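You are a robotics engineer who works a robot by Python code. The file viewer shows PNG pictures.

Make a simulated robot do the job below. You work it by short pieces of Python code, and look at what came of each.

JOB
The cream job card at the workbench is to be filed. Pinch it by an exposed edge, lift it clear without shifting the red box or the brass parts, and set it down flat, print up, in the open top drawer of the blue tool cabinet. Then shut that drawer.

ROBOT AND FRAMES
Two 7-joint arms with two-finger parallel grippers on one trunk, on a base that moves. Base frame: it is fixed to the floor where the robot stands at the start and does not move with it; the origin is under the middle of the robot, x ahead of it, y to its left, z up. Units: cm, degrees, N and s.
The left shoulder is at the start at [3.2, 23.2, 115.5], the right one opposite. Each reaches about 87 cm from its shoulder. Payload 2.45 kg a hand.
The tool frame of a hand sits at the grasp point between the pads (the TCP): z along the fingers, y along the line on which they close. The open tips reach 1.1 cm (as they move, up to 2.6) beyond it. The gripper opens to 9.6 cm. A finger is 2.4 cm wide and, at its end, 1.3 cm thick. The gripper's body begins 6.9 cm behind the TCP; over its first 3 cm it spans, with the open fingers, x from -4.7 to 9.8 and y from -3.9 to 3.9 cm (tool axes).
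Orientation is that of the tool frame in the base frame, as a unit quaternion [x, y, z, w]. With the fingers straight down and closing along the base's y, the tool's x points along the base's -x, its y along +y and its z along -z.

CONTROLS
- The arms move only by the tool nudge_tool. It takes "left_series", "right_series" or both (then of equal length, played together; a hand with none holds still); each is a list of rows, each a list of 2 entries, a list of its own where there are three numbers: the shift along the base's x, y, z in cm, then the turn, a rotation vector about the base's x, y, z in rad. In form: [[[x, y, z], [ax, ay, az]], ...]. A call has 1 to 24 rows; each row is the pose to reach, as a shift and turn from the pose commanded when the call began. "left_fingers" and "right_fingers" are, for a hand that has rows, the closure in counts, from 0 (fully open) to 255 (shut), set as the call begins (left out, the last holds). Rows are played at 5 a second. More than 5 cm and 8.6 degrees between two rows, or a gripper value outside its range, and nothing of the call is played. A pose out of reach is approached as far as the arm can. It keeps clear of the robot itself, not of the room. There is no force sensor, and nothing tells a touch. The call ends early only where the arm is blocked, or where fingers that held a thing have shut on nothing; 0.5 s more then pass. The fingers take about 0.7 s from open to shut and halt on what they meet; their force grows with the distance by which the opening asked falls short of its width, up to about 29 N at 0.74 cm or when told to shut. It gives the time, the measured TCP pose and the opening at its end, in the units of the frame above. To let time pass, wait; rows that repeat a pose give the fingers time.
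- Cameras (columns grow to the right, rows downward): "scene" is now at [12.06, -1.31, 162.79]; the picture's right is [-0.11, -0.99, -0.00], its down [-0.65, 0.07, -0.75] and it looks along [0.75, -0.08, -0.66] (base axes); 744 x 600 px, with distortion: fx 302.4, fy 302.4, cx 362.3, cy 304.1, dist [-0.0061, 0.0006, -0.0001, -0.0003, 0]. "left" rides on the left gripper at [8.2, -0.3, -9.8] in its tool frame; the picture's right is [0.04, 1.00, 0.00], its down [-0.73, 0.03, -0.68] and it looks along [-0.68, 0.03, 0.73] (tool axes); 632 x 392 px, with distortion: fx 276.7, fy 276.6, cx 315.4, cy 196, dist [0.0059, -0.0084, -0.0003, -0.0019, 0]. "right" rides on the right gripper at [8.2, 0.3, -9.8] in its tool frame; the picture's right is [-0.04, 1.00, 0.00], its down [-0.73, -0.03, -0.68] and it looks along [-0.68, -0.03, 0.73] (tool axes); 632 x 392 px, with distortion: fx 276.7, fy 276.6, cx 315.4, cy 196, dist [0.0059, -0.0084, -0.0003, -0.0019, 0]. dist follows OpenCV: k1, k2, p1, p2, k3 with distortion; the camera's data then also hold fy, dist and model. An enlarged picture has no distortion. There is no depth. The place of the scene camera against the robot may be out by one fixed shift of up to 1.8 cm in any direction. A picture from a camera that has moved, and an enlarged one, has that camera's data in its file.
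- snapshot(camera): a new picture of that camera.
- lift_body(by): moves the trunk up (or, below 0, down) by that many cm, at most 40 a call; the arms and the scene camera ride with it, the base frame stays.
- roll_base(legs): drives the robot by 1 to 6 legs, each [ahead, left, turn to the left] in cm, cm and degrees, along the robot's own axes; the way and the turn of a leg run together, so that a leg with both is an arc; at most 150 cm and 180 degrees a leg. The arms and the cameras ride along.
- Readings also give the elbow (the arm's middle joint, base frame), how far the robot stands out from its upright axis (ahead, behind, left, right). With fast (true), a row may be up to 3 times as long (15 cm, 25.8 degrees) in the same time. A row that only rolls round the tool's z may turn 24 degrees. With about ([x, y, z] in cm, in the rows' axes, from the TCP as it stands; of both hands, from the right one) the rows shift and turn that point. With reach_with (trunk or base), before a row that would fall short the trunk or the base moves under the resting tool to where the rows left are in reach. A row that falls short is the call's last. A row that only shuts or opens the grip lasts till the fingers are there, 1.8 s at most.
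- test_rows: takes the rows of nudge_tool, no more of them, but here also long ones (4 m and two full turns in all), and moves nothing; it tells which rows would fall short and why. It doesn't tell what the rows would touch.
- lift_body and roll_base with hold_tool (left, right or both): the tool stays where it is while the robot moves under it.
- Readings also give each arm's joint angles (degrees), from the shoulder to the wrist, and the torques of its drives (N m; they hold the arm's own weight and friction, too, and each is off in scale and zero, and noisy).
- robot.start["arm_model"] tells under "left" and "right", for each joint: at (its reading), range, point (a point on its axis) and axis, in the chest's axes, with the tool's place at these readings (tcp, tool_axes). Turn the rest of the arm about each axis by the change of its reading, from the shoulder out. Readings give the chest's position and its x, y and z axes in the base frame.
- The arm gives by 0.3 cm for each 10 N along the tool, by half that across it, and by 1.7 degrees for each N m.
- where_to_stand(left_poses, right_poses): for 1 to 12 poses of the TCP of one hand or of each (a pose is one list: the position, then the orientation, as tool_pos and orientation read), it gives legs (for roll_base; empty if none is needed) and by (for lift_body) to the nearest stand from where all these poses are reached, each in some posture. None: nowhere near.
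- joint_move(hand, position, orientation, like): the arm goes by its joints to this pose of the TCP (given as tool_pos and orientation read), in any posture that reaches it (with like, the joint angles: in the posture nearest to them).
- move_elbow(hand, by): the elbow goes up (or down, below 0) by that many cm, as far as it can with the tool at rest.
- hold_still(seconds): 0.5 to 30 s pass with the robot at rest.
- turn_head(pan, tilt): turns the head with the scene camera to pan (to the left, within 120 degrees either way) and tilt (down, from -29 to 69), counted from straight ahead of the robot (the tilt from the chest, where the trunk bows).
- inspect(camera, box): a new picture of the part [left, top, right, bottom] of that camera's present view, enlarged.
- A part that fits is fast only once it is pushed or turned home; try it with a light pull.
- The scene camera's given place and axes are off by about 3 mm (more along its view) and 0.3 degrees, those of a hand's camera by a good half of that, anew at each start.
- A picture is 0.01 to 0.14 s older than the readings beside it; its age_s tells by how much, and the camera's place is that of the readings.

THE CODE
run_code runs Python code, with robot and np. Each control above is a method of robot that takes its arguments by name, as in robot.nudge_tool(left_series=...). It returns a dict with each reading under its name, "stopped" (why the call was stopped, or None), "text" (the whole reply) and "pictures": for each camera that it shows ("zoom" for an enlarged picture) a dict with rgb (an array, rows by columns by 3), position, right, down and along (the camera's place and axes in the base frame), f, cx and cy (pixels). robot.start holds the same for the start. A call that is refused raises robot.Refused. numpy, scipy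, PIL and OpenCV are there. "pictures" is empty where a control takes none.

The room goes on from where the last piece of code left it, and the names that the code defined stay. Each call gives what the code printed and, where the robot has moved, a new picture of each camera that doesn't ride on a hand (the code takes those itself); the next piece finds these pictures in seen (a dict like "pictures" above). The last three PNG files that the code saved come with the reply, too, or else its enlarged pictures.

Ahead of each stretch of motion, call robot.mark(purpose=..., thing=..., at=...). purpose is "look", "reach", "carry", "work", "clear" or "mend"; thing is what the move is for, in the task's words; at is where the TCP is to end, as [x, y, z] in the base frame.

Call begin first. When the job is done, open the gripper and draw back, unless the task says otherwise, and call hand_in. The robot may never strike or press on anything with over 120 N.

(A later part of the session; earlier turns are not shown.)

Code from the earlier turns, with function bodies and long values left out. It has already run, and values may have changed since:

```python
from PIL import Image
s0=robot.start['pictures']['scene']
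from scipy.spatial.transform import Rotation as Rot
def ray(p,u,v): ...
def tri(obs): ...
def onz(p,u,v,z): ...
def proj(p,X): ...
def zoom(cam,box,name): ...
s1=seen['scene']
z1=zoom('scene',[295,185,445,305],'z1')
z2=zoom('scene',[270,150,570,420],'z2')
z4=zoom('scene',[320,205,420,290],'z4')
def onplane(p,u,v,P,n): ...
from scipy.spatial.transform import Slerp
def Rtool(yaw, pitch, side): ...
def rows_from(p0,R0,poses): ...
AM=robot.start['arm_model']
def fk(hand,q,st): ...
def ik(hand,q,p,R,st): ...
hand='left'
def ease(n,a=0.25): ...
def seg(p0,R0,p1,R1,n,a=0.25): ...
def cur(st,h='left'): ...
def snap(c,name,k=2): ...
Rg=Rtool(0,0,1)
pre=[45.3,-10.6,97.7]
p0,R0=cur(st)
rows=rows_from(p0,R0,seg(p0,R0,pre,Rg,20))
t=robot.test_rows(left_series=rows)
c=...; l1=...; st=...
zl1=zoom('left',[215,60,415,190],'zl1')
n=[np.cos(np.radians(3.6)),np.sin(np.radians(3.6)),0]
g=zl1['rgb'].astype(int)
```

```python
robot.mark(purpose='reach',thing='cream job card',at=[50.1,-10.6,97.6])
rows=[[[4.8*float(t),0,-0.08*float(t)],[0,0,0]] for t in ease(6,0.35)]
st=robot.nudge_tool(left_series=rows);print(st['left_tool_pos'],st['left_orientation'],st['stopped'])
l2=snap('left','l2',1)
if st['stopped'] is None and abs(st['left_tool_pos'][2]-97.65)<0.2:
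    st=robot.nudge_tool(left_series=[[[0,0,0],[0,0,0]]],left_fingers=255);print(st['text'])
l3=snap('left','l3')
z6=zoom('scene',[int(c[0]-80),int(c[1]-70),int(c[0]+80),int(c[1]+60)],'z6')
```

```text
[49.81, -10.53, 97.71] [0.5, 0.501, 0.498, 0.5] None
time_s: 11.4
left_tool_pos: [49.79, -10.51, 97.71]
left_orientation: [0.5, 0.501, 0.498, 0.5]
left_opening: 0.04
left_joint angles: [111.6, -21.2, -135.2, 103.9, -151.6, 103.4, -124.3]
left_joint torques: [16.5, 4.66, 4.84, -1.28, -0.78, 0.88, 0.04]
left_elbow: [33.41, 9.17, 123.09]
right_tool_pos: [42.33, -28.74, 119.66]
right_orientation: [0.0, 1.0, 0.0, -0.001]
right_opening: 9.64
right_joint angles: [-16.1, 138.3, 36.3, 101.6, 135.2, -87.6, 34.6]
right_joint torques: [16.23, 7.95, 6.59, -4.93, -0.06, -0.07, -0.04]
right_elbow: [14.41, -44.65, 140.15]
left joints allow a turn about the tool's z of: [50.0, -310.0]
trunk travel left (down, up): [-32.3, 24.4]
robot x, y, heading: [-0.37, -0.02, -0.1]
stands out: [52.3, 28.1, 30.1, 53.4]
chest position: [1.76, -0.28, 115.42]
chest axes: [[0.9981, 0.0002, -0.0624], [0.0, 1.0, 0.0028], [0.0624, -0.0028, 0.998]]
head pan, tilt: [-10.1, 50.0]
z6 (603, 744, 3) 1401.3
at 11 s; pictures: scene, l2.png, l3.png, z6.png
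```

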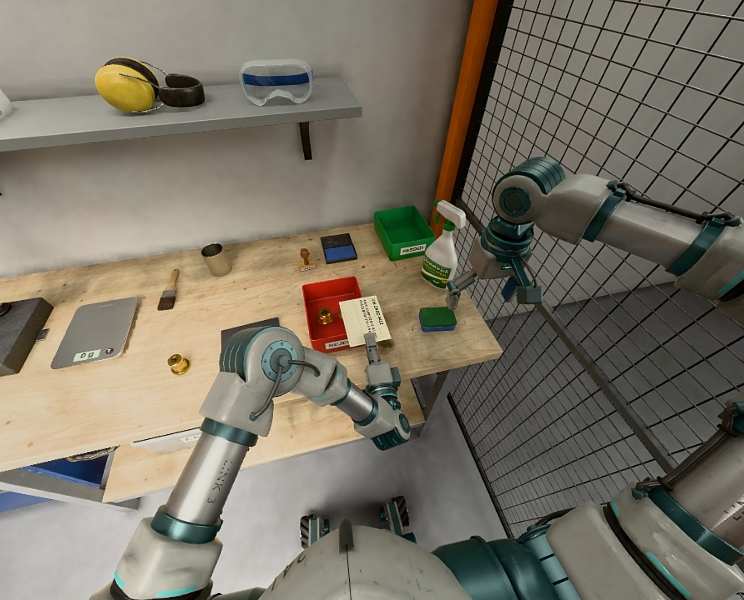

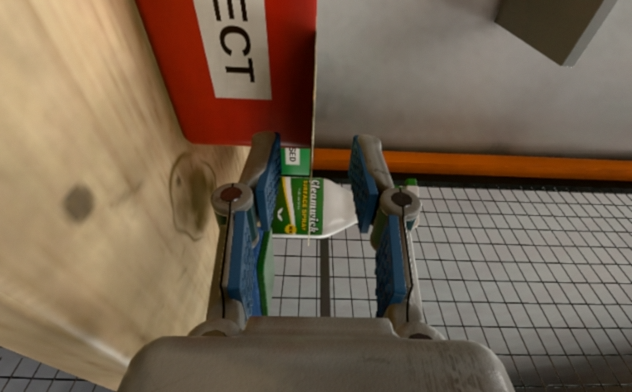

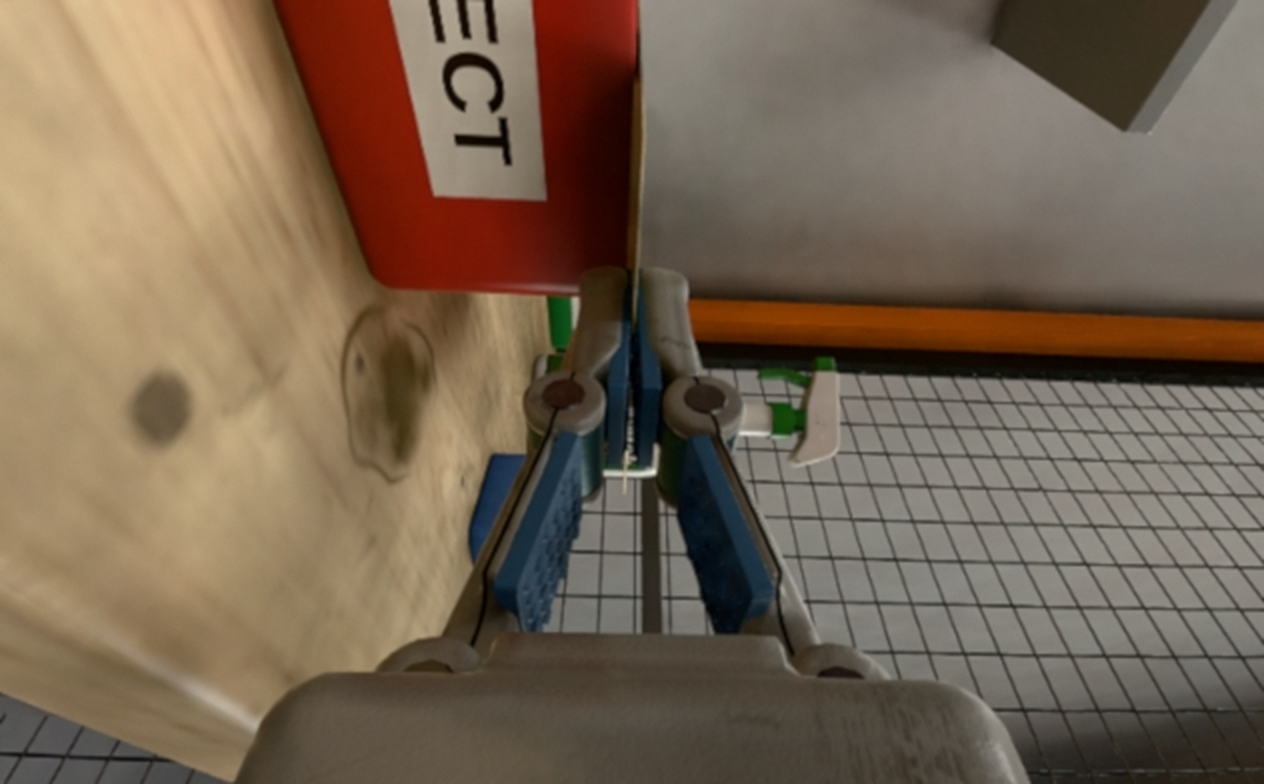

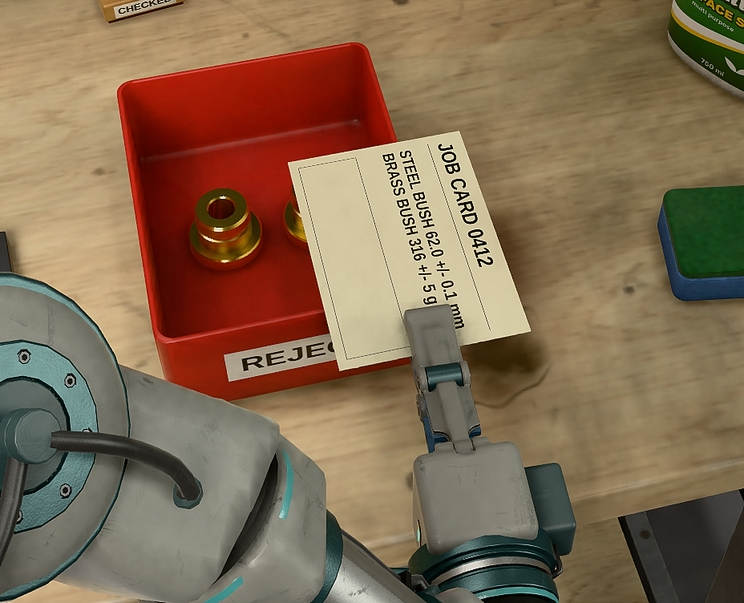

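```python
def bez(P,n,a=0.25):
    P=np.array(P,float);u=np.linspace(0,1,400);from math import comb
    k=len(P)-1;C=sum(comb(k,i)*(u**i*(1-u)**(k-i))[:,None]*P[i] for i in range(k+1))
    s=np.r_[0,np.cumsum(np.linalg.norm(np.diff(C,axis=0),axis=1))];s/=s[-1]
    return [np.array([np.interp(t,s,C[:,j]) for j in range(3)]) for t in ease(n,a)]
p0,R0=cur(st);grip_p,grip_R=p0.copy(),R0
carry=np.array([53,14,109.])
pts=bez([p0,p0+[0,0,9],p0+[0,1,12],carry],14)
rows=rows_from(p0,R0,[(p,R0) for p in pts])
t=robot.test_rows(left_series=rows);print(t['text'])
if 'every row' in t['text']:
    robot.mark(purpose='carry',thing='cream job card',at=carry.tolist())
    st=robot.nudge_tool(left_series=rows);print(st['text'])
    s2=snap('scene','s2',1)
    z7=zoom('scene',[int(c[0]-80),int(c[1]-70),int(c[0]+80),int(c[1]+60)],'z7')
    robot.mark(purpose='look',thing='way to the blue tool cabinet',at=carry.tolist())
    st=robot.turn_head(pan=118,tilt=52)
```

```text
left hand would fall short: row 12, 13, 14 (row 12: joint 3, 5 at its end (1 is at the shoulder); short by 2.2 cm and 0.0 degrees; another posture of the arm reaches the last pose; with reach_with the robot looks for a place from which the rows are in reach)
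at 11 s; pictures: scene
```

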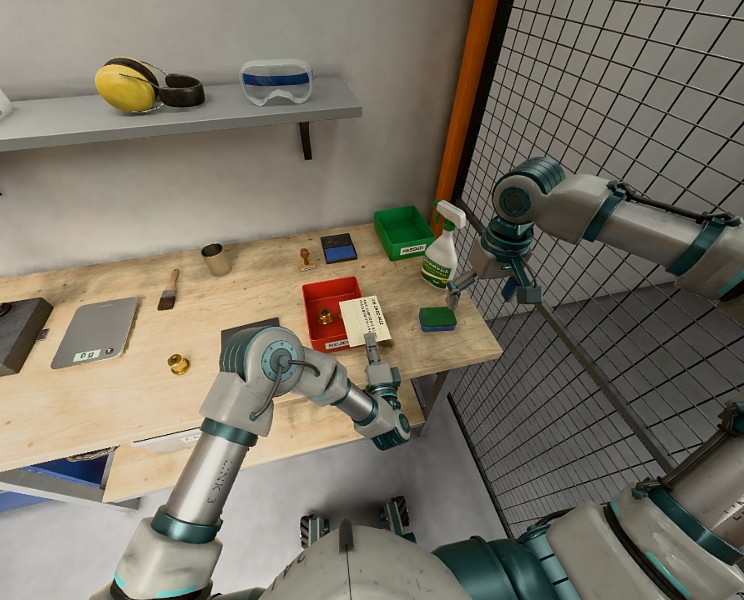

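```python
def sim(q,way,st,show=True):
    P,R,_,_=fk('left',q,st);worst=0
    for name,p,Rr in way:
        ymax=-1e9
        for pp,RR in seg(P,R,p,Rr,10,0.01):
            q,e,pts=ik('left',q,pp,RR,st);worst=max(worst,e);ymax=max(ymax,pts[3][1])
        if show:print('  ',name,q.round(),round(e,3),'elbow',pts[3].round(),'ymax',round(ymax),'wrist',pts[5].round())
        P,R=p,Rr
    return worst
for yp,ys,dx in ((0,14,0),(4,16,0),(0,10,-4)):
    way=[('lift',[50,-10.5,103],R0),('carry',[56,-4,108],Rtool(0,10,1)),('above',[66+dx,yp,102],Rtool(0,35,1)),('place',[76+dx,yp,86],Rtool(0,35,1)),('rel',[73+dx,yp,81.5],Rtool(0,50,1)),('out',[64+dx,yp,98],Rtool(0,50,1)),('over',[45+dx,ys,99],Rtool(0,50,1)),('push0',[45+dx,ys,91],Rtool(0,45,1)),('push1',[79+dx,ys,91],Rtool(0,45,1))]
    print(yp,ys,dx);sim(st['left_joint angles'],way,st)
    print(robot.test_rows(left_series=rows_from(p0,R0,[(p,R) for _,p,R in way]))['text'])
```

```text
0 14 0
   lift [ 118.  -18. -130.  107. -149.  101. -128.] 0.0 elbow [ 33.  10. 127.] ymax 10 wrist [ 29. -10. 103.]
   carry [ 127.   -2. -129.  111. -146.   83. -136.] 0.001 elbow [ 33.  20. 133.] ymax 20 wrist [ 36.  -4. 112.]
   above [ 121.    5. -130.   89. -125.   53. -163.] 0.0 elbow [ 35.  24. 129.] ymax 24 wrist [ 49.   0. 114.]
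   place [  93.   -6. -136.   47. -128.   36. -172.] 0.0 elbow [ 37.  17. 113.] ymax 23 wrist [59.  0. 98.]
   rel [  94.  -11. -147.   44.  -90.   31. -172.] 0.398 elbow [ 37.  15. 113.] ymax 17 wrist [60. -0. 97.]
   out [ 129.   -7. -147.   85.  -91.   33. -172.] 0.06 elbow [ 32.  18. 133.] ymax 18 wrist [ 51.  -0. 114.]
   over [ 144.   20. -147.  137. -128.   48. -144.] 0.001 elbow [ 26.  33. 139.] ymax 33 wrist [ 32.  14. 115.]
   push0 [ 125.   20. -147.  136. -149.   64. -132.] 0.001 elbow [ 32.  34. 131.] ymax 34 wrist [ 30.  14. 106.]
   push1 [ 103.    6. -142.   50.  -90.   27. -172.] 0.637 elbow [ 38.  25. 119.] ymax 34 wrist [ 64.  14. 106.]
left hand would fall short: row 5, 6, 9 (row 5: joint 3, 7 at its end (1 is at the shoulder); short by 4.0 cm and 12.0 degrees; another posture of the arm reaches the last pose; with reach_with the robot looks for a place from which the rows are in reach)
4 16 0
   lift [ 118.  -18. -130.  107. -149.  101. -128.] 0.0 elbow [ 33.  10. 127.] ymax 10 wrist [ 29. -10. 103.]
   carry [ 127.   -2. -129.  111. -146.   83. -136.] 0.001 elbow [ 33.  20. 133.] ymax 20 wrist [ 36.  -4. 112.]
   above [ 123.   10. -133.   94. -128.   50. -162.] 0.0 elbow [ 34.  27. 130.] ymax 27 wrist [ 49.   4. 114.]
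   place [  96.   -1. -138.   54. -133.   35. -167.] 0.0 elbow [ 38.  20. 115.] ymax 26 wrist [59.  4. 98.]
   rel [  97.   -6. -147.   51.  -94.   28. -172.] 0.342 elbow [ 37.  18. 115.] ymax 20 wrist [60.  3. 98.]
   out [ 129.   -1. -147.   90.  -97.   33. -172.] 0.036 elbow [ 33.  21. 134.] ymax 21 wrist [ 51.   4. 114.]
   over [ 143.   27. -147.  138. -129.   50. -149.] 0.001 elbow [ 25.  37. 138.] ymax 37 wrist [ 32.  16. 115.]
   push0 [ 124.   27. -147.  138. -151.   65. -137.] 0.001 elbow [ 32.  37. 129.] ymax 37 wrist [ 30.  16. 106.]
   push1 [ 104.    9. -143.   51.  -90.   25. -172.] 0.653 elbow [ 37.  26. 119.] ymax 37 wrist [ 64.  16. 106.]
left hand would fall short: row 5, 6, 9 (row 5: joint 3, 7 at its end (1 is at the shoulder); short by 2.5 cm and 8.0 degrees; another posture of the arm reaches the last pose; with reach_with the robot looks for a place from which the rows are in reach)
0 10 -4
   lift [ 118.  -18. -130.  107. -149.  101. -128.] 0.0 elbow [ 33.  10. 127.] ymax 10 wrist [ 29. -10. 103.]
   carry [ 127.   -2. -129.  111. -146.   83. -136.] 0.001 elbow [ 33.  20. 133.] ymax 20 wrist [ 36.  -4. 112.]
   above [ 123.    7. -129.   98. -127.   57. -158.] 0.0 elbow [ 34.  25. 131.] ymax 25 wrist [ 45.   0. 114.]
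   place [  98.   -3. -136.   63. -137.   43. -160.] 0.0 elbow [ 38.  19. 116.] ymax 24 wrist [55.  0. 98.]
   rel [ 101.   -9. -147.   61. -105.   32. -172.] 0.065 elbow [ 37.  16. 117.] ymax 19 wrist [56. -0. 98.]
   out [ 129.   -1. -140.   95. -102.   41. -166.] 0.0 elbow [ 32.  20. 134.] ymax 20 wrist [ 47.   0. 114.]
   over [ 145.   13. -140.  141. -124.   53. -135.] 0.0 elbow [ 26.  29. 140.] ymax 29 wrist [ 28.  10. 115.]
   push0 [ 127.    7. -145.  140. -144.   68. -120.] 0.001 elbow [ 33.  26. 132.] ymax 29 wrist [ 26.  10. 106.]
   push1 [ 110.    2. -147.   63.  -99.   25. -172.] 0.303 elbow [ 37.  23. 123.] ymax 28 wrist [ 60.   9. 107.]
left hand would fall short: row 5, 9 (row 5: joint 3, 7 at its end (1 is at the shoulder); short by 0.4 cm and 1.0 degrees; another posture of the arm reaches the last pose; with reach_with the robot looks for a place from which the rows are in reach)
at 11 s; pictures: scene
```

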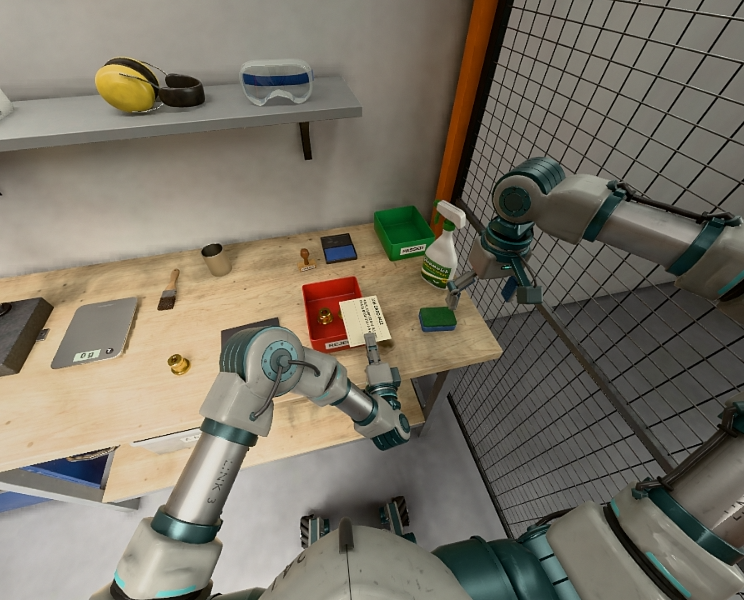

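```python
rg=np.array(AM['left']['range'])
def margin(q,way,st):
    P,R,_,_=fk('left',q,st);m=1e9;out=[]
    for k,(name,p,Rr) in enumerate(way):
        mm=1e9
        for pp,RR in seg(P,R,p,Rr,6,0.01):
            q,e,pts=ik('left',q,pp,RR,st);mm=min(mm,np.min(np.minimum(q-rg[:,0],rg[:,1]-q))-100*e)
        out.append(round(mm));P,R=p,Rr
    return out,q
for X in (62,66,70):
  for yp in (-8,0,8):
    for yaw in (0,15,30):
        d=np.array([np.cos(np.radians(yaw)),np.sin(np.radians(yaw)),0]);T=np.array([X,yp,86.])
        way=[('lift',[50,-10.5,103],R0),('carry',[53,-7,108],Rtool(0,0,1)),('above',T-10*d+[0,0,16],Rtool(yaw,35,1)),('place',T,Rtool(yaw,35,1)),('rel',T-3*d+[0,0,-4.5],Rtool(yaw,48,1)),('out',T-12*d+[0,0,12],Rtool(yaw,48,1))]
        o,q=margin(st['left_joint angles'],way,st);print(X,yp,yaw,o,q.round())
```

```text
62 -8 0 [2, 6, 14, 14, 13, 14] [ 119.   -1. -118.  104. -114.   69. -156.]
62 -8 15 [2, 6, 12, 9, 9, 11] [ 112.   -9. -112.   91. -110.   83. -152.]
62 -8 30 [2, 6, 2, 2, 2, 4] [ 107.  -19. -109.   72. -107.   93. -150.]
62 0 0 [2, 6, 16, 12, 12, 13] [ 125.    9. -125.  116. -118.   63. -153.]
62 0 15 [2, 6, 15, 15, 16, 20] [ 117.    2. -116.  105. -112.   79. -148.]
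62 0 30 [2, 6, 13, 15, 15, 17] [ 110.   -6. -111.   89. -107.   91. -145.]
62 8 0 [2, 6, 14, 7, 6, 7] [ 131.   18. -135.  124. -124.   56. -151.]
62 8 15 [2, 6, 16, 11, 12, 14] [ 122.   13. -123.  116. -115.   74. -147.]
62 8 30 [2, 6, 15, 15, 16, 20] [ 115.    6. -116.  103. -109.   87. -142.]
66 -8 0 [2, 6, 15, 13, 5, 7] [ 118.   -1. -119.   97. -113.   65. -162.]
66 -8 15 [2, 6, 12, 7, 7, 9] [ 111.  -10. -113.   83. -110.   79. -158.]
66 -8 30 [2, 6, 1, -3, -1, 2] [ 100.  -19. -103.   62. -117.   95. -159.]
66 0 0 [2, 6, 16, 11, 11, 13] [ 124.    8. -127.  109. -117.   59. -158.]
66 0 15 [2, 6, 15, 15, 14, 16] [ 116.    2. -118.   98. -111.   76. -154.]
66 0 30 [2, 6, 14, 13, 13, 15] [ 110.   -7. -113.   81. -108.   87. -151.]
66 8 0 [2, 6, 12, 7, 5, 6] [ 130.   16. -137.  117. -122.   51. -156.]
66 8 15 [2, 6, 16, 11, 12, 14] [ 121.   12. -125.  108. -114.   70. -152.]
66 8 30 [2, 6, 15, 15, 16, 20] [ 114.    5. -117.   95. -109.   84. -148.]
70 -8 0 [2, 6, 13, 8, -2, 1] [ 129.  -12. -137.   89.  -98.   45. -163.]
70 -8 15 [2, 6, 11, 4, -4, 1] [ 121.  -18. -130.   74.  -93.   62. -161.]
70 -8 30 [2, 6, -3, -62, -64, -43] [  98.  -22. -103.   49. -119.   91. -167.]
70 0 0 [2, 6, 16, 11, 3, 5] [ 122.    7. -128.  100. -114.   55. -164.]
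70 0 15 [2, 6, 15, 15, 5, 7] [ 114.    1. -119.   89. -111.   72. -160.]
70 0 30 [2, 6, 13, 9, 6, 9] [ 108.   -9. -114.   71. -108.   84. -158.]
70 8 0 [2, 6, 11, 7, 5, 5] [ 129.   15. -138.  108. -118.   47. -162.]
70 8 15 [2, 6, 17, 11, 10, 12] [ 119.   11. -126.  100. -113.   66. -158.]
70 8 30 [2, 6, 15, 15, 12, 14] [ 112.    3. -118.   86. -109.   80. -154.]
at 11 s; pictures: none, as the robot has not moved
```

```python
carry=np.array([52.5,-5,108.])
pts=bez([p0,p0+[0,0,6],p0+[0,0.5,9],carry],9,0.35)
rows=rows_from(p0,R0,[(p,R0) for p in pts])
t=robot.test_rows(left_series=rows);print(t['text'])
if 'every row' in t['text']:
    robot.mark(purpose='carry',thing='cream job card',at=carry.tolist())
    st=robot.nudge_tool(left_series=rows);print(st['text'])
    s2=snap('scene','s2',1)
    z7=zoom('scene',[int(c[0]-80),int(c[1]-70),int(c[0]+80),int(c[1]+60)],'z7')
    l4=snap('left','l4',1)
    r4=snap('right','r4',2)
    robot.mark(purpose='look',thing='way to the blue tool cabinet',at=carry.tolist())
    st=robot.turn_head(pan=118,tilt=52)
```

```text
every row is in reach
time_s: 13.7
left_tool_pos: [52.51, -5.02, 108.01]
left_orientation: [0.5, 0.501, 0.498, 0.5]
left_opening: 0.04
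left_joint angles: [126.5, -7.8, -130.6, 115.6, -150.5, 96.6, -128.4]
left_joint torques: [15.92, 5.31, 4.37, -2.64, -0.88, 0.7, 0.05]
left_elbow: [32.47, 16.35, 132.34]
right_tool_pos: [42.32, -28.75, 119.67]
right_orientation: [0.0, 1.0, 0.0, -0.001]
right_opening: 9.64
right_joint angles: [-16.2, 138.2, 36.3, 101.8, 135.1, -87.4, 34.6]
right_joint torques: [16.6, 7.59, 6.53, -5.02, -0.08, -0.05, -0.03]
right_elbow: [14.48, -44.72, 139.89]
left joints allow a turn about the tool's z of: [60.0, -310.0]
trunk travel left (down, up): [-32.3, 24.4]
robot x, y, heading: [-0.37, -0.02, -0.1]
stands out: [55.0, 28.1, 29.3, 53.3]
chest position: [1.69, -0.25, 115.57]
chest axes: [[0.9981, 0.0002, -0.0616], [0.0, 1.0, 0.0024], [0.0616, -0.0023, 0.9981]]
head pan, tilt: [-10.1, 50.0]
z7 (603, 744, 3) 1401.3
at 16 s; pictures: scene, z7.png, l4.png, r4.png
```

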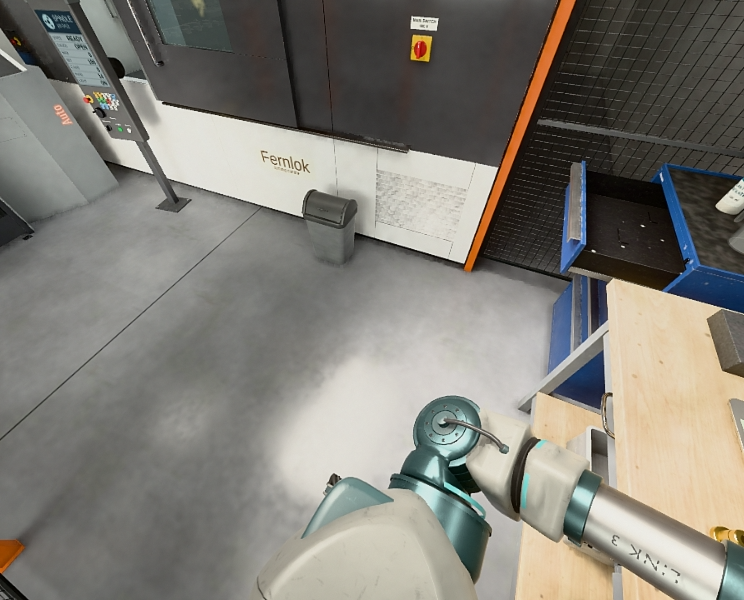

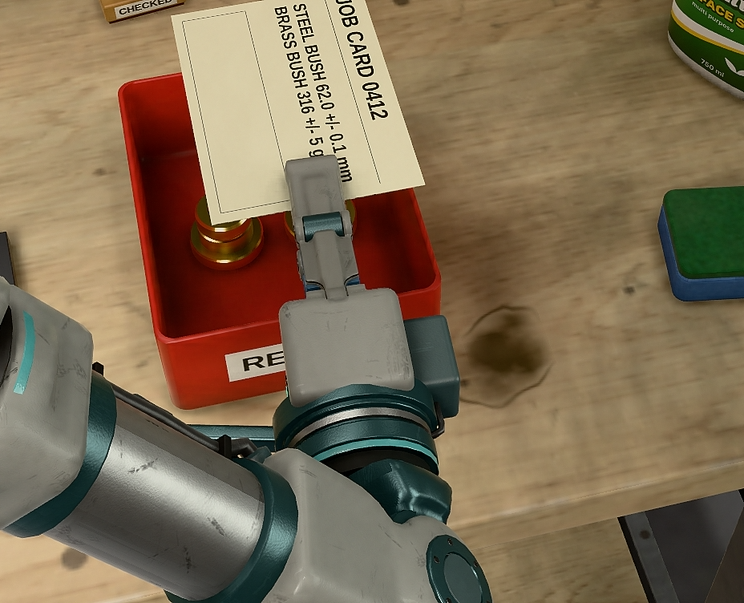

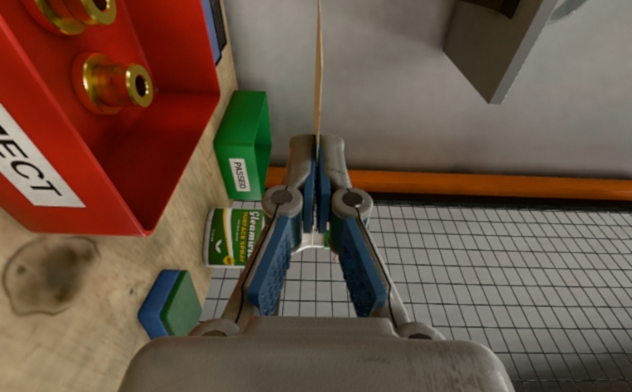

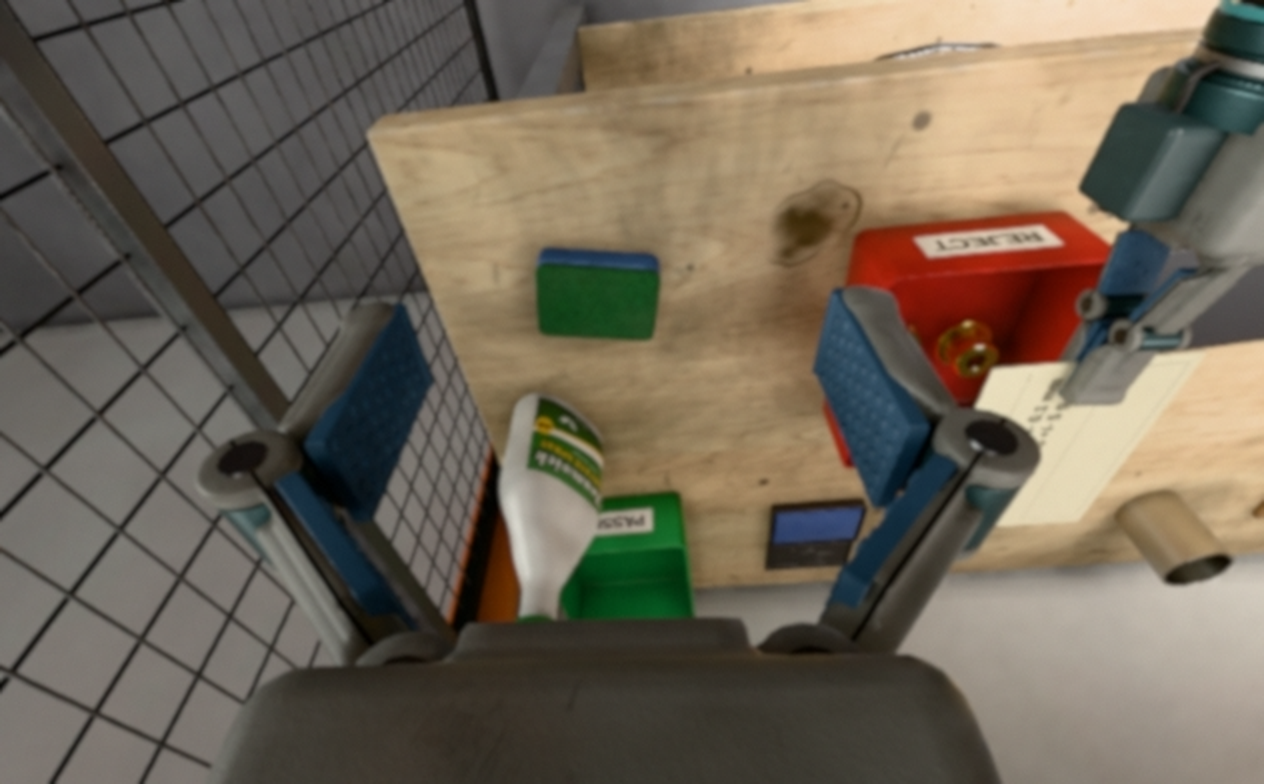

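```python
s3=seen['scene']
ey=np.array([-np.sin(np.radians(3.5)),np.cos(np.radians(3.5)),0]);ex=np.array([ey[1],-ey[0],0])
g1,g2,g3=onz(z2,420,298,90),onz(z2,475,356,90),onz(z2,589,329,90);print(g1,g2,g3)
mid=(g1+g2)/2
print('gauge',onplane(z2,497,210,mid,ey),onplane(z2,507,240,mid,ey),onplane(z2,525,168,mid,ey),onplane(z2,548,281,mid,ey))
print('bin',onz(s3,345,265,0),'post',onz(s3,468,271,0),'orange',onz(s3,25,545,0))
print('drawer front',tri([(z1,283,427),(s3,586,244)]),tri([(z1,286,558),(s3,566,275)]),tri([(z1,608,337),(s3,697,263)]))
print('jug',onz(z2,401,181,96),'bottle',onz(z2,352,140,96))
```

```text
[61.87 97.32 90.  ] [63.26 80.16 90.  ] [85.86 81.34 90.  ]
gauge [ 66.84  89.   111.73] [ 70.42  89.22 105.65] [ 69.91  89.19 118.21] [81.97 89.93 95.02]
bin [-91.08 146.64   0.  ] post [ -7.1  183.93   0.  ] orange [-126.4   -60.55    0.  ]
drawer front (array([ 26.36, 106.65,  97.01]), [0.37, 0.37]) (array([ 25.04, 100.12,  88.65]), [0.01, 0.01]) (array([ 55.35, 110.28,  98.62]), [0.4, 0.4])
jug [ 72.72 130.38  96.  ] bottle [ 70.69 153.41  96.  ]
at 16 s; pictures: none, as the robot has not moved
```

```python
robot.mark(purpose='carry',thing='cream job card to the open top drawer',at=[47,129,86])
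st=robot.roll_base(legs=[[-13,123,3.6]]);print(st['text'])
st=robot.turn_head(pan=10,tilt=50)
s4=snap('scene','s4',2);print({k:v for k,v in s4.items() if k!='rgb'})
l5=snap('left','l5',2);r5=snap('right','r5',2)
```

```text
time_s: 22.7
left_tool_pos: [35.24, 121.29, 108.03]
left_orientation: [0.482, 0.519, 0.517, 0.481]
left_opening: 0.04
left_joint angles: [126.4, -8.0, -130.5, 115.3, -150.4, 96.5, -128.6]
left_joint torques: [16.87, 6.3, 4.71, -1.8, -0.87, 0.89, 0.06]
left_elbow: [13.69, 141.16, 132.12]
right_tool_pos: [26.66, 96.76, 119.74]
right_orientation: [-0.037, 0.999, 0.002, -0.001]
right_opening: 9.64
right_joint angles: [-16.2, 138.0, 36.1, 101.7, 135.0, -87.5, 34.4]
right_joint torques: [16.23, 9.09, 7.0, -4.92, 0.06, -0.02, 0.03]
right_elbow: [-0.09, 78.72, 139.7]
trunk travel left (down, up): [-32.3, 24.4]
robot x, y, heading: [-17.52, 122.65, 4.0]
stands out: [55.1, 29.3, 29.3, 53.5]
chest position: [-15.96, 122.41, 115.55]
chest axes: [[0.9954, 0.0737, -0.0616], [-0.0737, 0.9973, 0.0027], [0.0616, 0.0019, 0.9981]]
head pan, tilt: [118.0, 51.9]
{'position': array([ -6.76, 124.61, 161.35]), 'right': array([ 0.2464, -0.9692, -0.0029]), 'down': array([-0.7447, -0.1874, -0.6406]), 'along': array([ 0.6203,  0.16  , -0.7679]), 'f': 302.4, 'cx': 362.3, 'cy': 304.1, 'fy': 302.4, 'dist': array([-0.0061,  0.0006, -0.0001, -0.0003,  0.    ]), 'model': 'radial', 'age_s': 0.033}
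at 25 s; pictures: scene, s4.png, l5.png, r5.png
```

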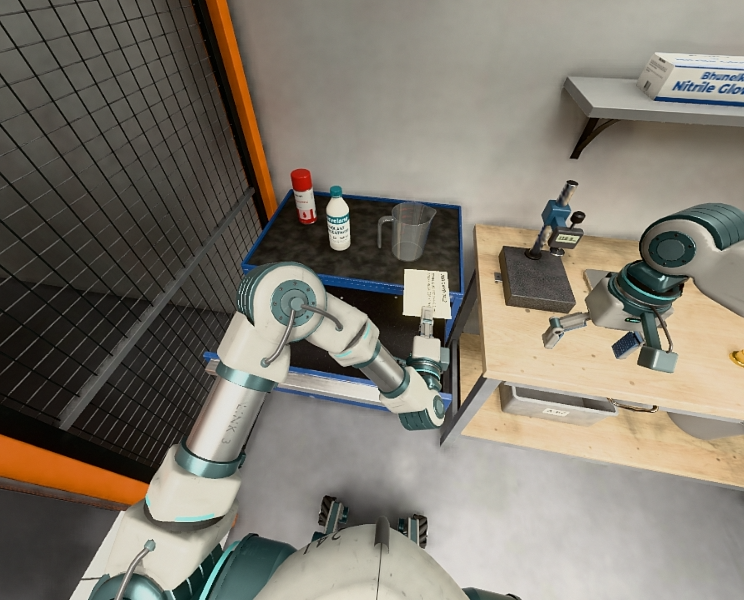

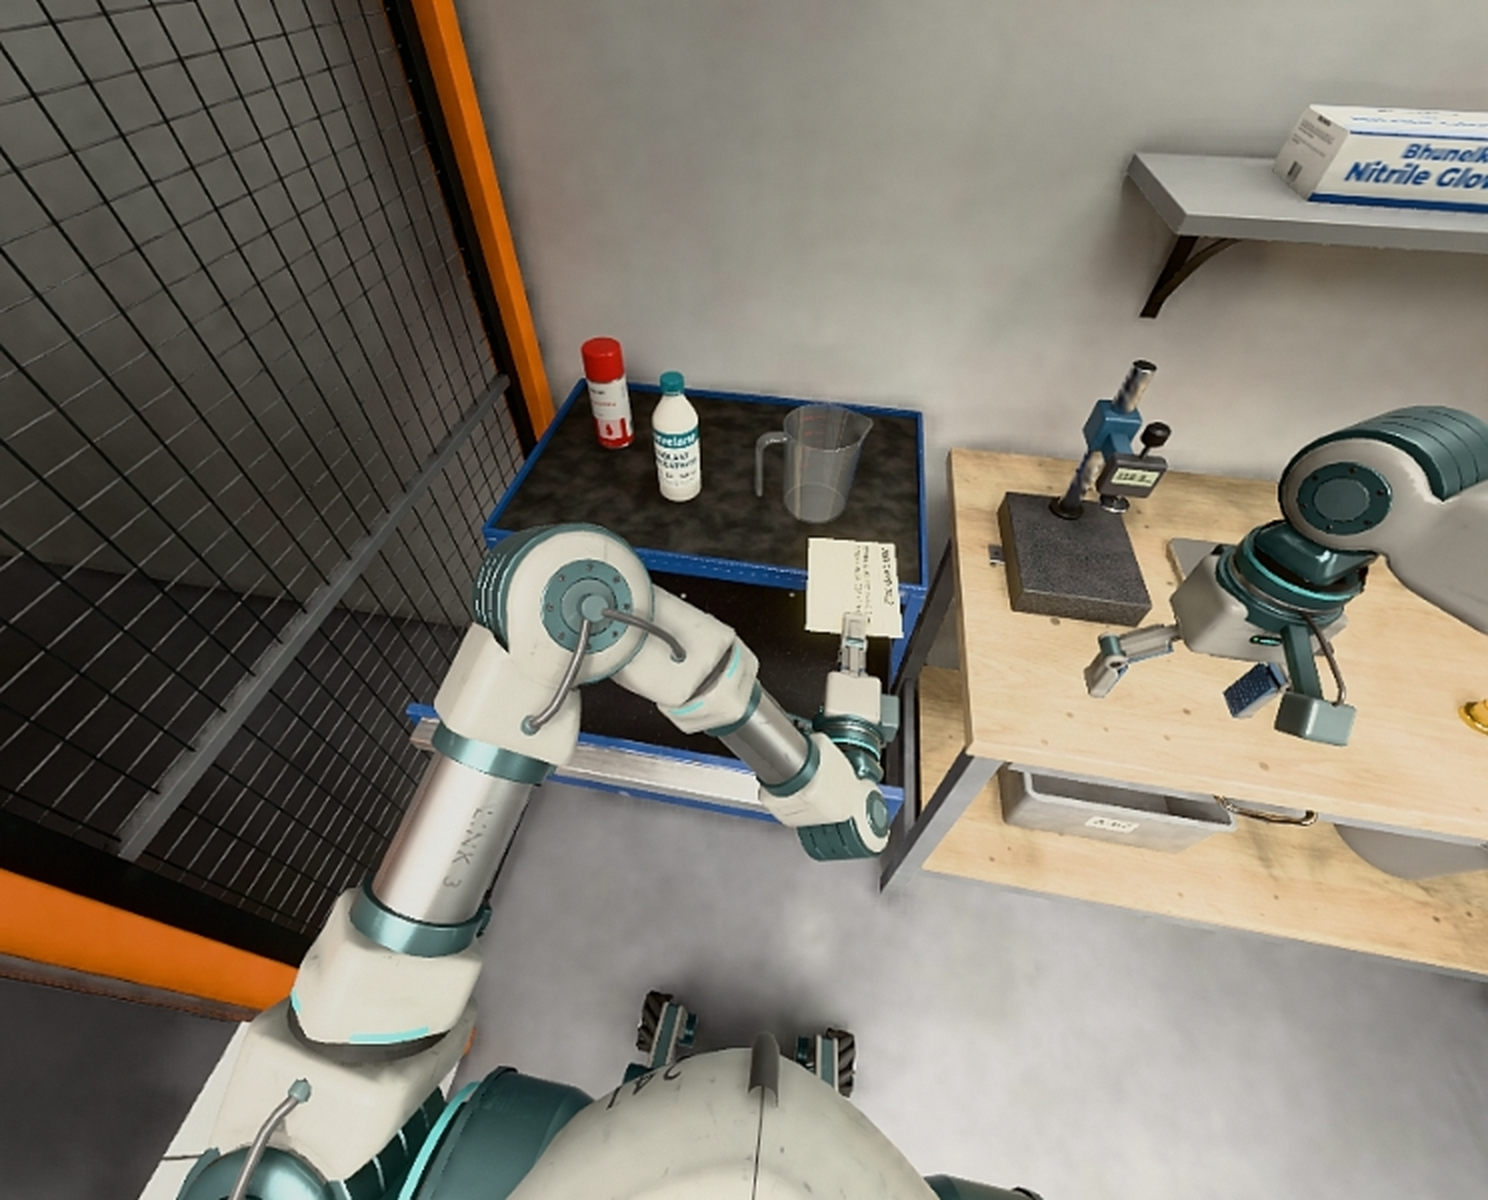

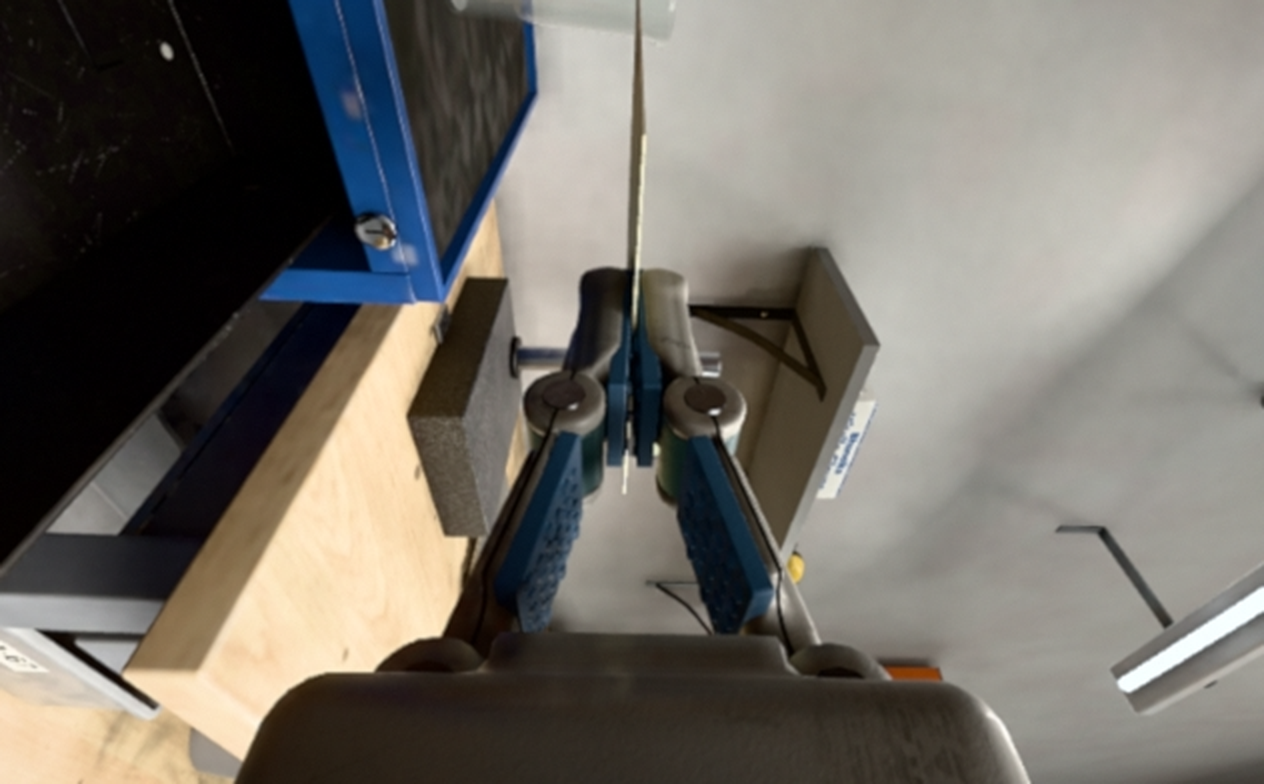

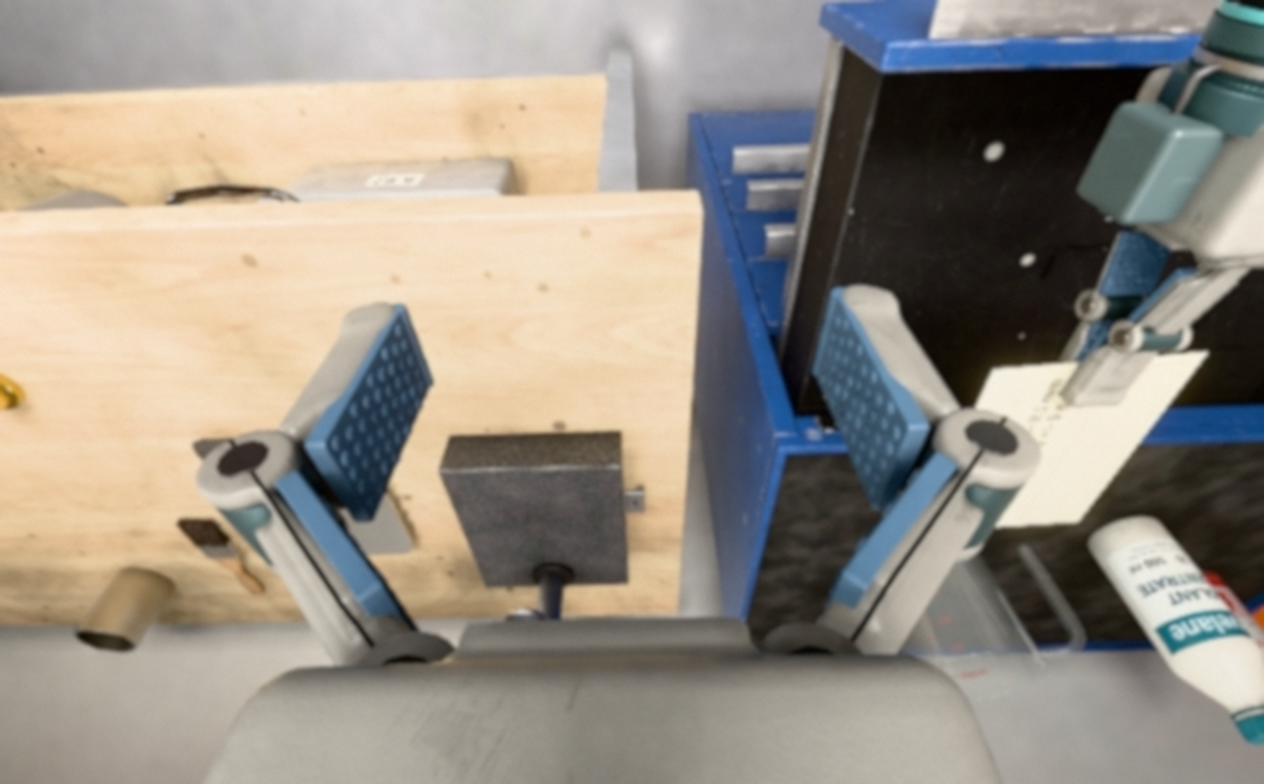

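```python
def bright(z,name,g=2.5,k=2):
    im=z['rgb'].astype(float)/255;I=Image.fromarray((np.clip(im*g,0,1)**0.7*255).astype('uint8'));I.resize((I.width*k,I.height*k),Image.LANCZOS).save(name+'.png')
za=zoom('right',[400,0,600,235],'za');bright(za,'za',1.3)
zb=zoom('scene',[310,270,480,425],'zb');bright(zb,'zb',1.3)
zc=zoom('left',[0,0,250,165],'zc');bright(zc,'zc',1.5)
```

```text
za (389, 632, 3) 451.7
zb (603, 744, 3) 1173.6
zc (389, 632, 3) 642.9
at 25 s; pictures: za.png, zb.png, zc.png
```

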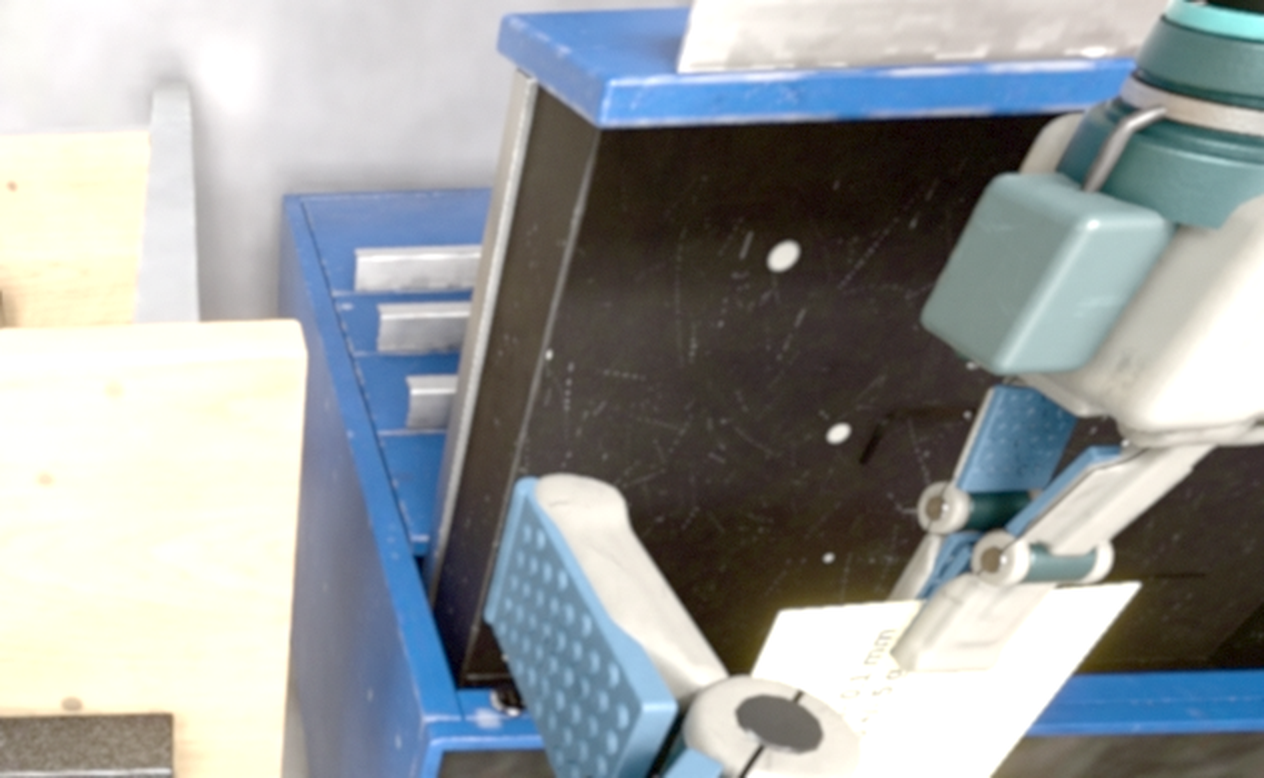

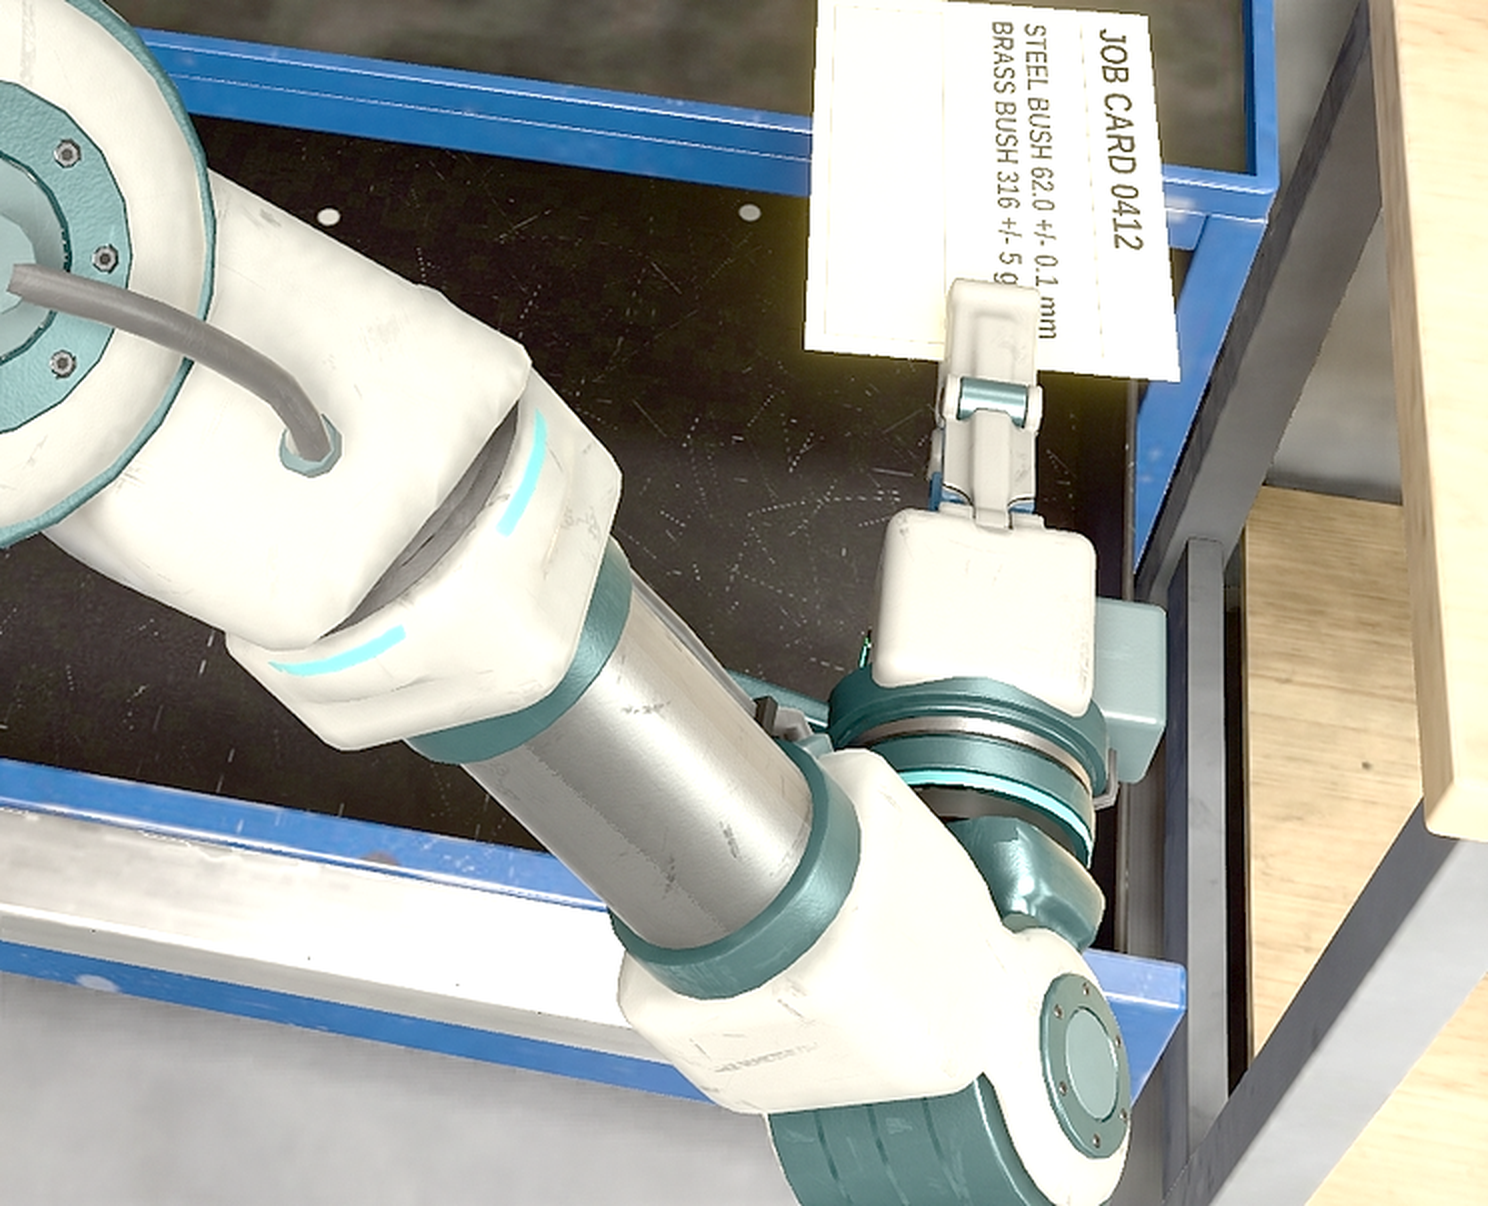

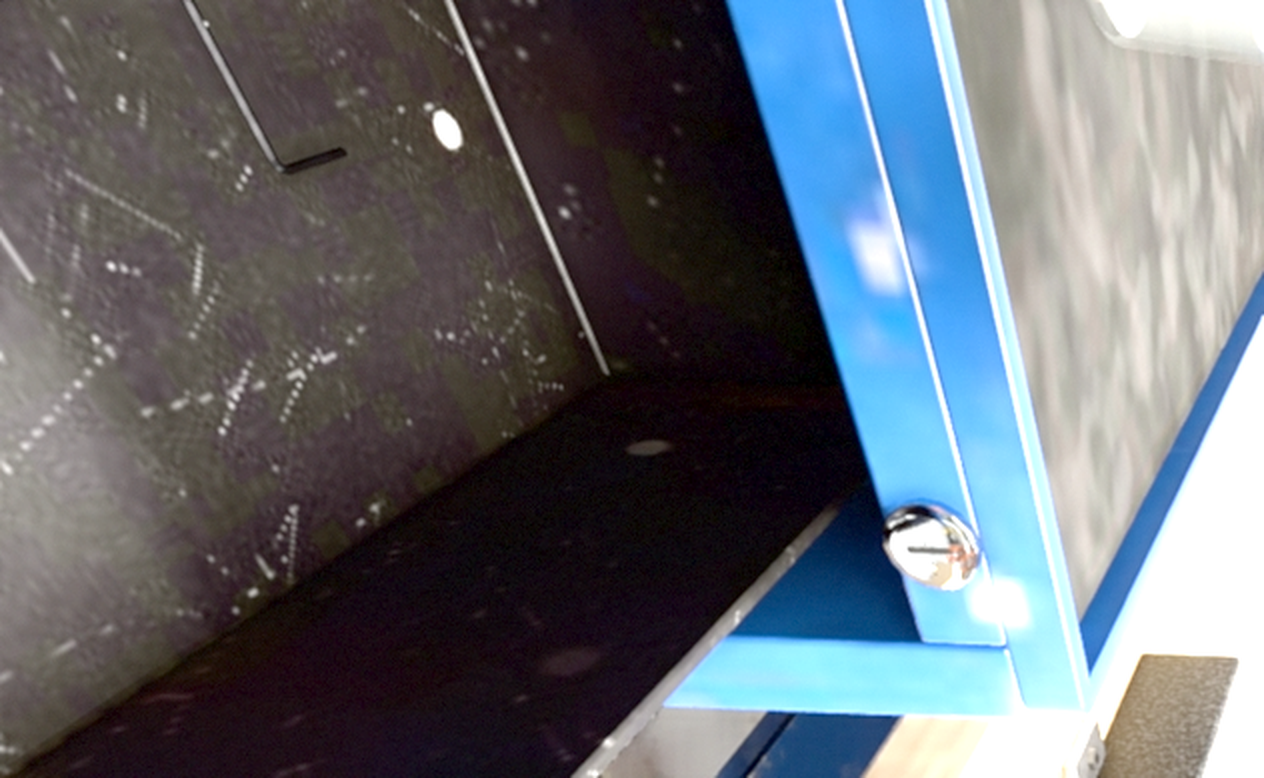

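```python
H=lambda z,u,v:(z,u/2-0.25,v/2-0.25)
print('spotA',tri([H(za,784,256),(z4,310.5,465)]))
print('spotB',tri([H(za,838,433),(z4,417.5,381.5)]))
print('spotC',tri([H(za,828,557),(z4,520,335)]))
print('spotD',tri([H(zb,328,217),(z4,547,279)]))
print('spotE',tri([H(zb,749,212),H(zc,447,130)]))
print('cab corner',tri([H(za,432,742),H(zb,1277,177),H(zc,1089,708)]),tri([H(za,432,742),H(zc,1089,708)]),tri([H(zb,1277,177),(z1,608,337)]))
print('front top inner',tri([H(za,601,128),H(zb,1186,966),(z1,283,427)]))
print('front top outer',tri([H(za,610,86),H(zb,1185,1006),(z1,267,428)]))
print('handle root',tri([H(za,678,71),(z1,256,413)]))
zf=78
print('key3',[onz(*H(zc,u,v),zf) for u,v in [(188,2),(282,172),(345,152)]],'back wall',onz(*H(zc,607,374),zf),onz(*H(zc,450,2),zf),'side',onz(*H(zc,20,772),zf))
print('key1',[onz(*H(za,u,v),zf) for u,v in [(864,462),(890,412),(965,410)]])
```

```text
spotA (array([ 35.38, 129.01,  80.23]), [0.84, 0.84])
spotB (array([ 46.02, 138.17,  79.53]), [0.85, 0.85])
spotC (array([ 55.85, 143.15,  78.96]), [0.81, 0.81])
spotD (array([ 60.56, 149.6 ,  79.93]), [0.42, 0.42])
spotE (array([ 54.18, 127.38,  89.15]), [3.3, 3.3])
cab corner (array([ 55.85, 111.19,  96.72]), [0.51, 0.64, 0.15]) (array([ 55.37, 111.38,  96.64]), [0.1, 0.1]) (array([ 55.98, 111.06,  97.61]), [0.13, 0.13])
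front top inner (array([ 26.85, 111.63,  93.17]), [0.72, 0.15, 0.83])
front top outer (array([ 25.5 , 111.54,  93.33]), [0.68, 0.13, 0.8])
handle root (array([ 25.02, 113.49,  93.76]), [0.79, 0.79])
key3 [array([ 59.89, 125.97,  78.  ]), array([ 60.18, 122.61,  78.  ]), array([ 62.39, 122.73,  78.  ])] back wall [ 69.1  115.48  78.  ] [ 68.52 125.52  78.  ] side [ 46.77 113.99  78.  ]
key1 [array([ 47.89, 141.86,  78.  ]), array([ 44.33, 141.56,  78.  ]), array([ 44.04, 146.17,  78.  ])]
at 25 s; pictures: none, as the robot has not moved
```

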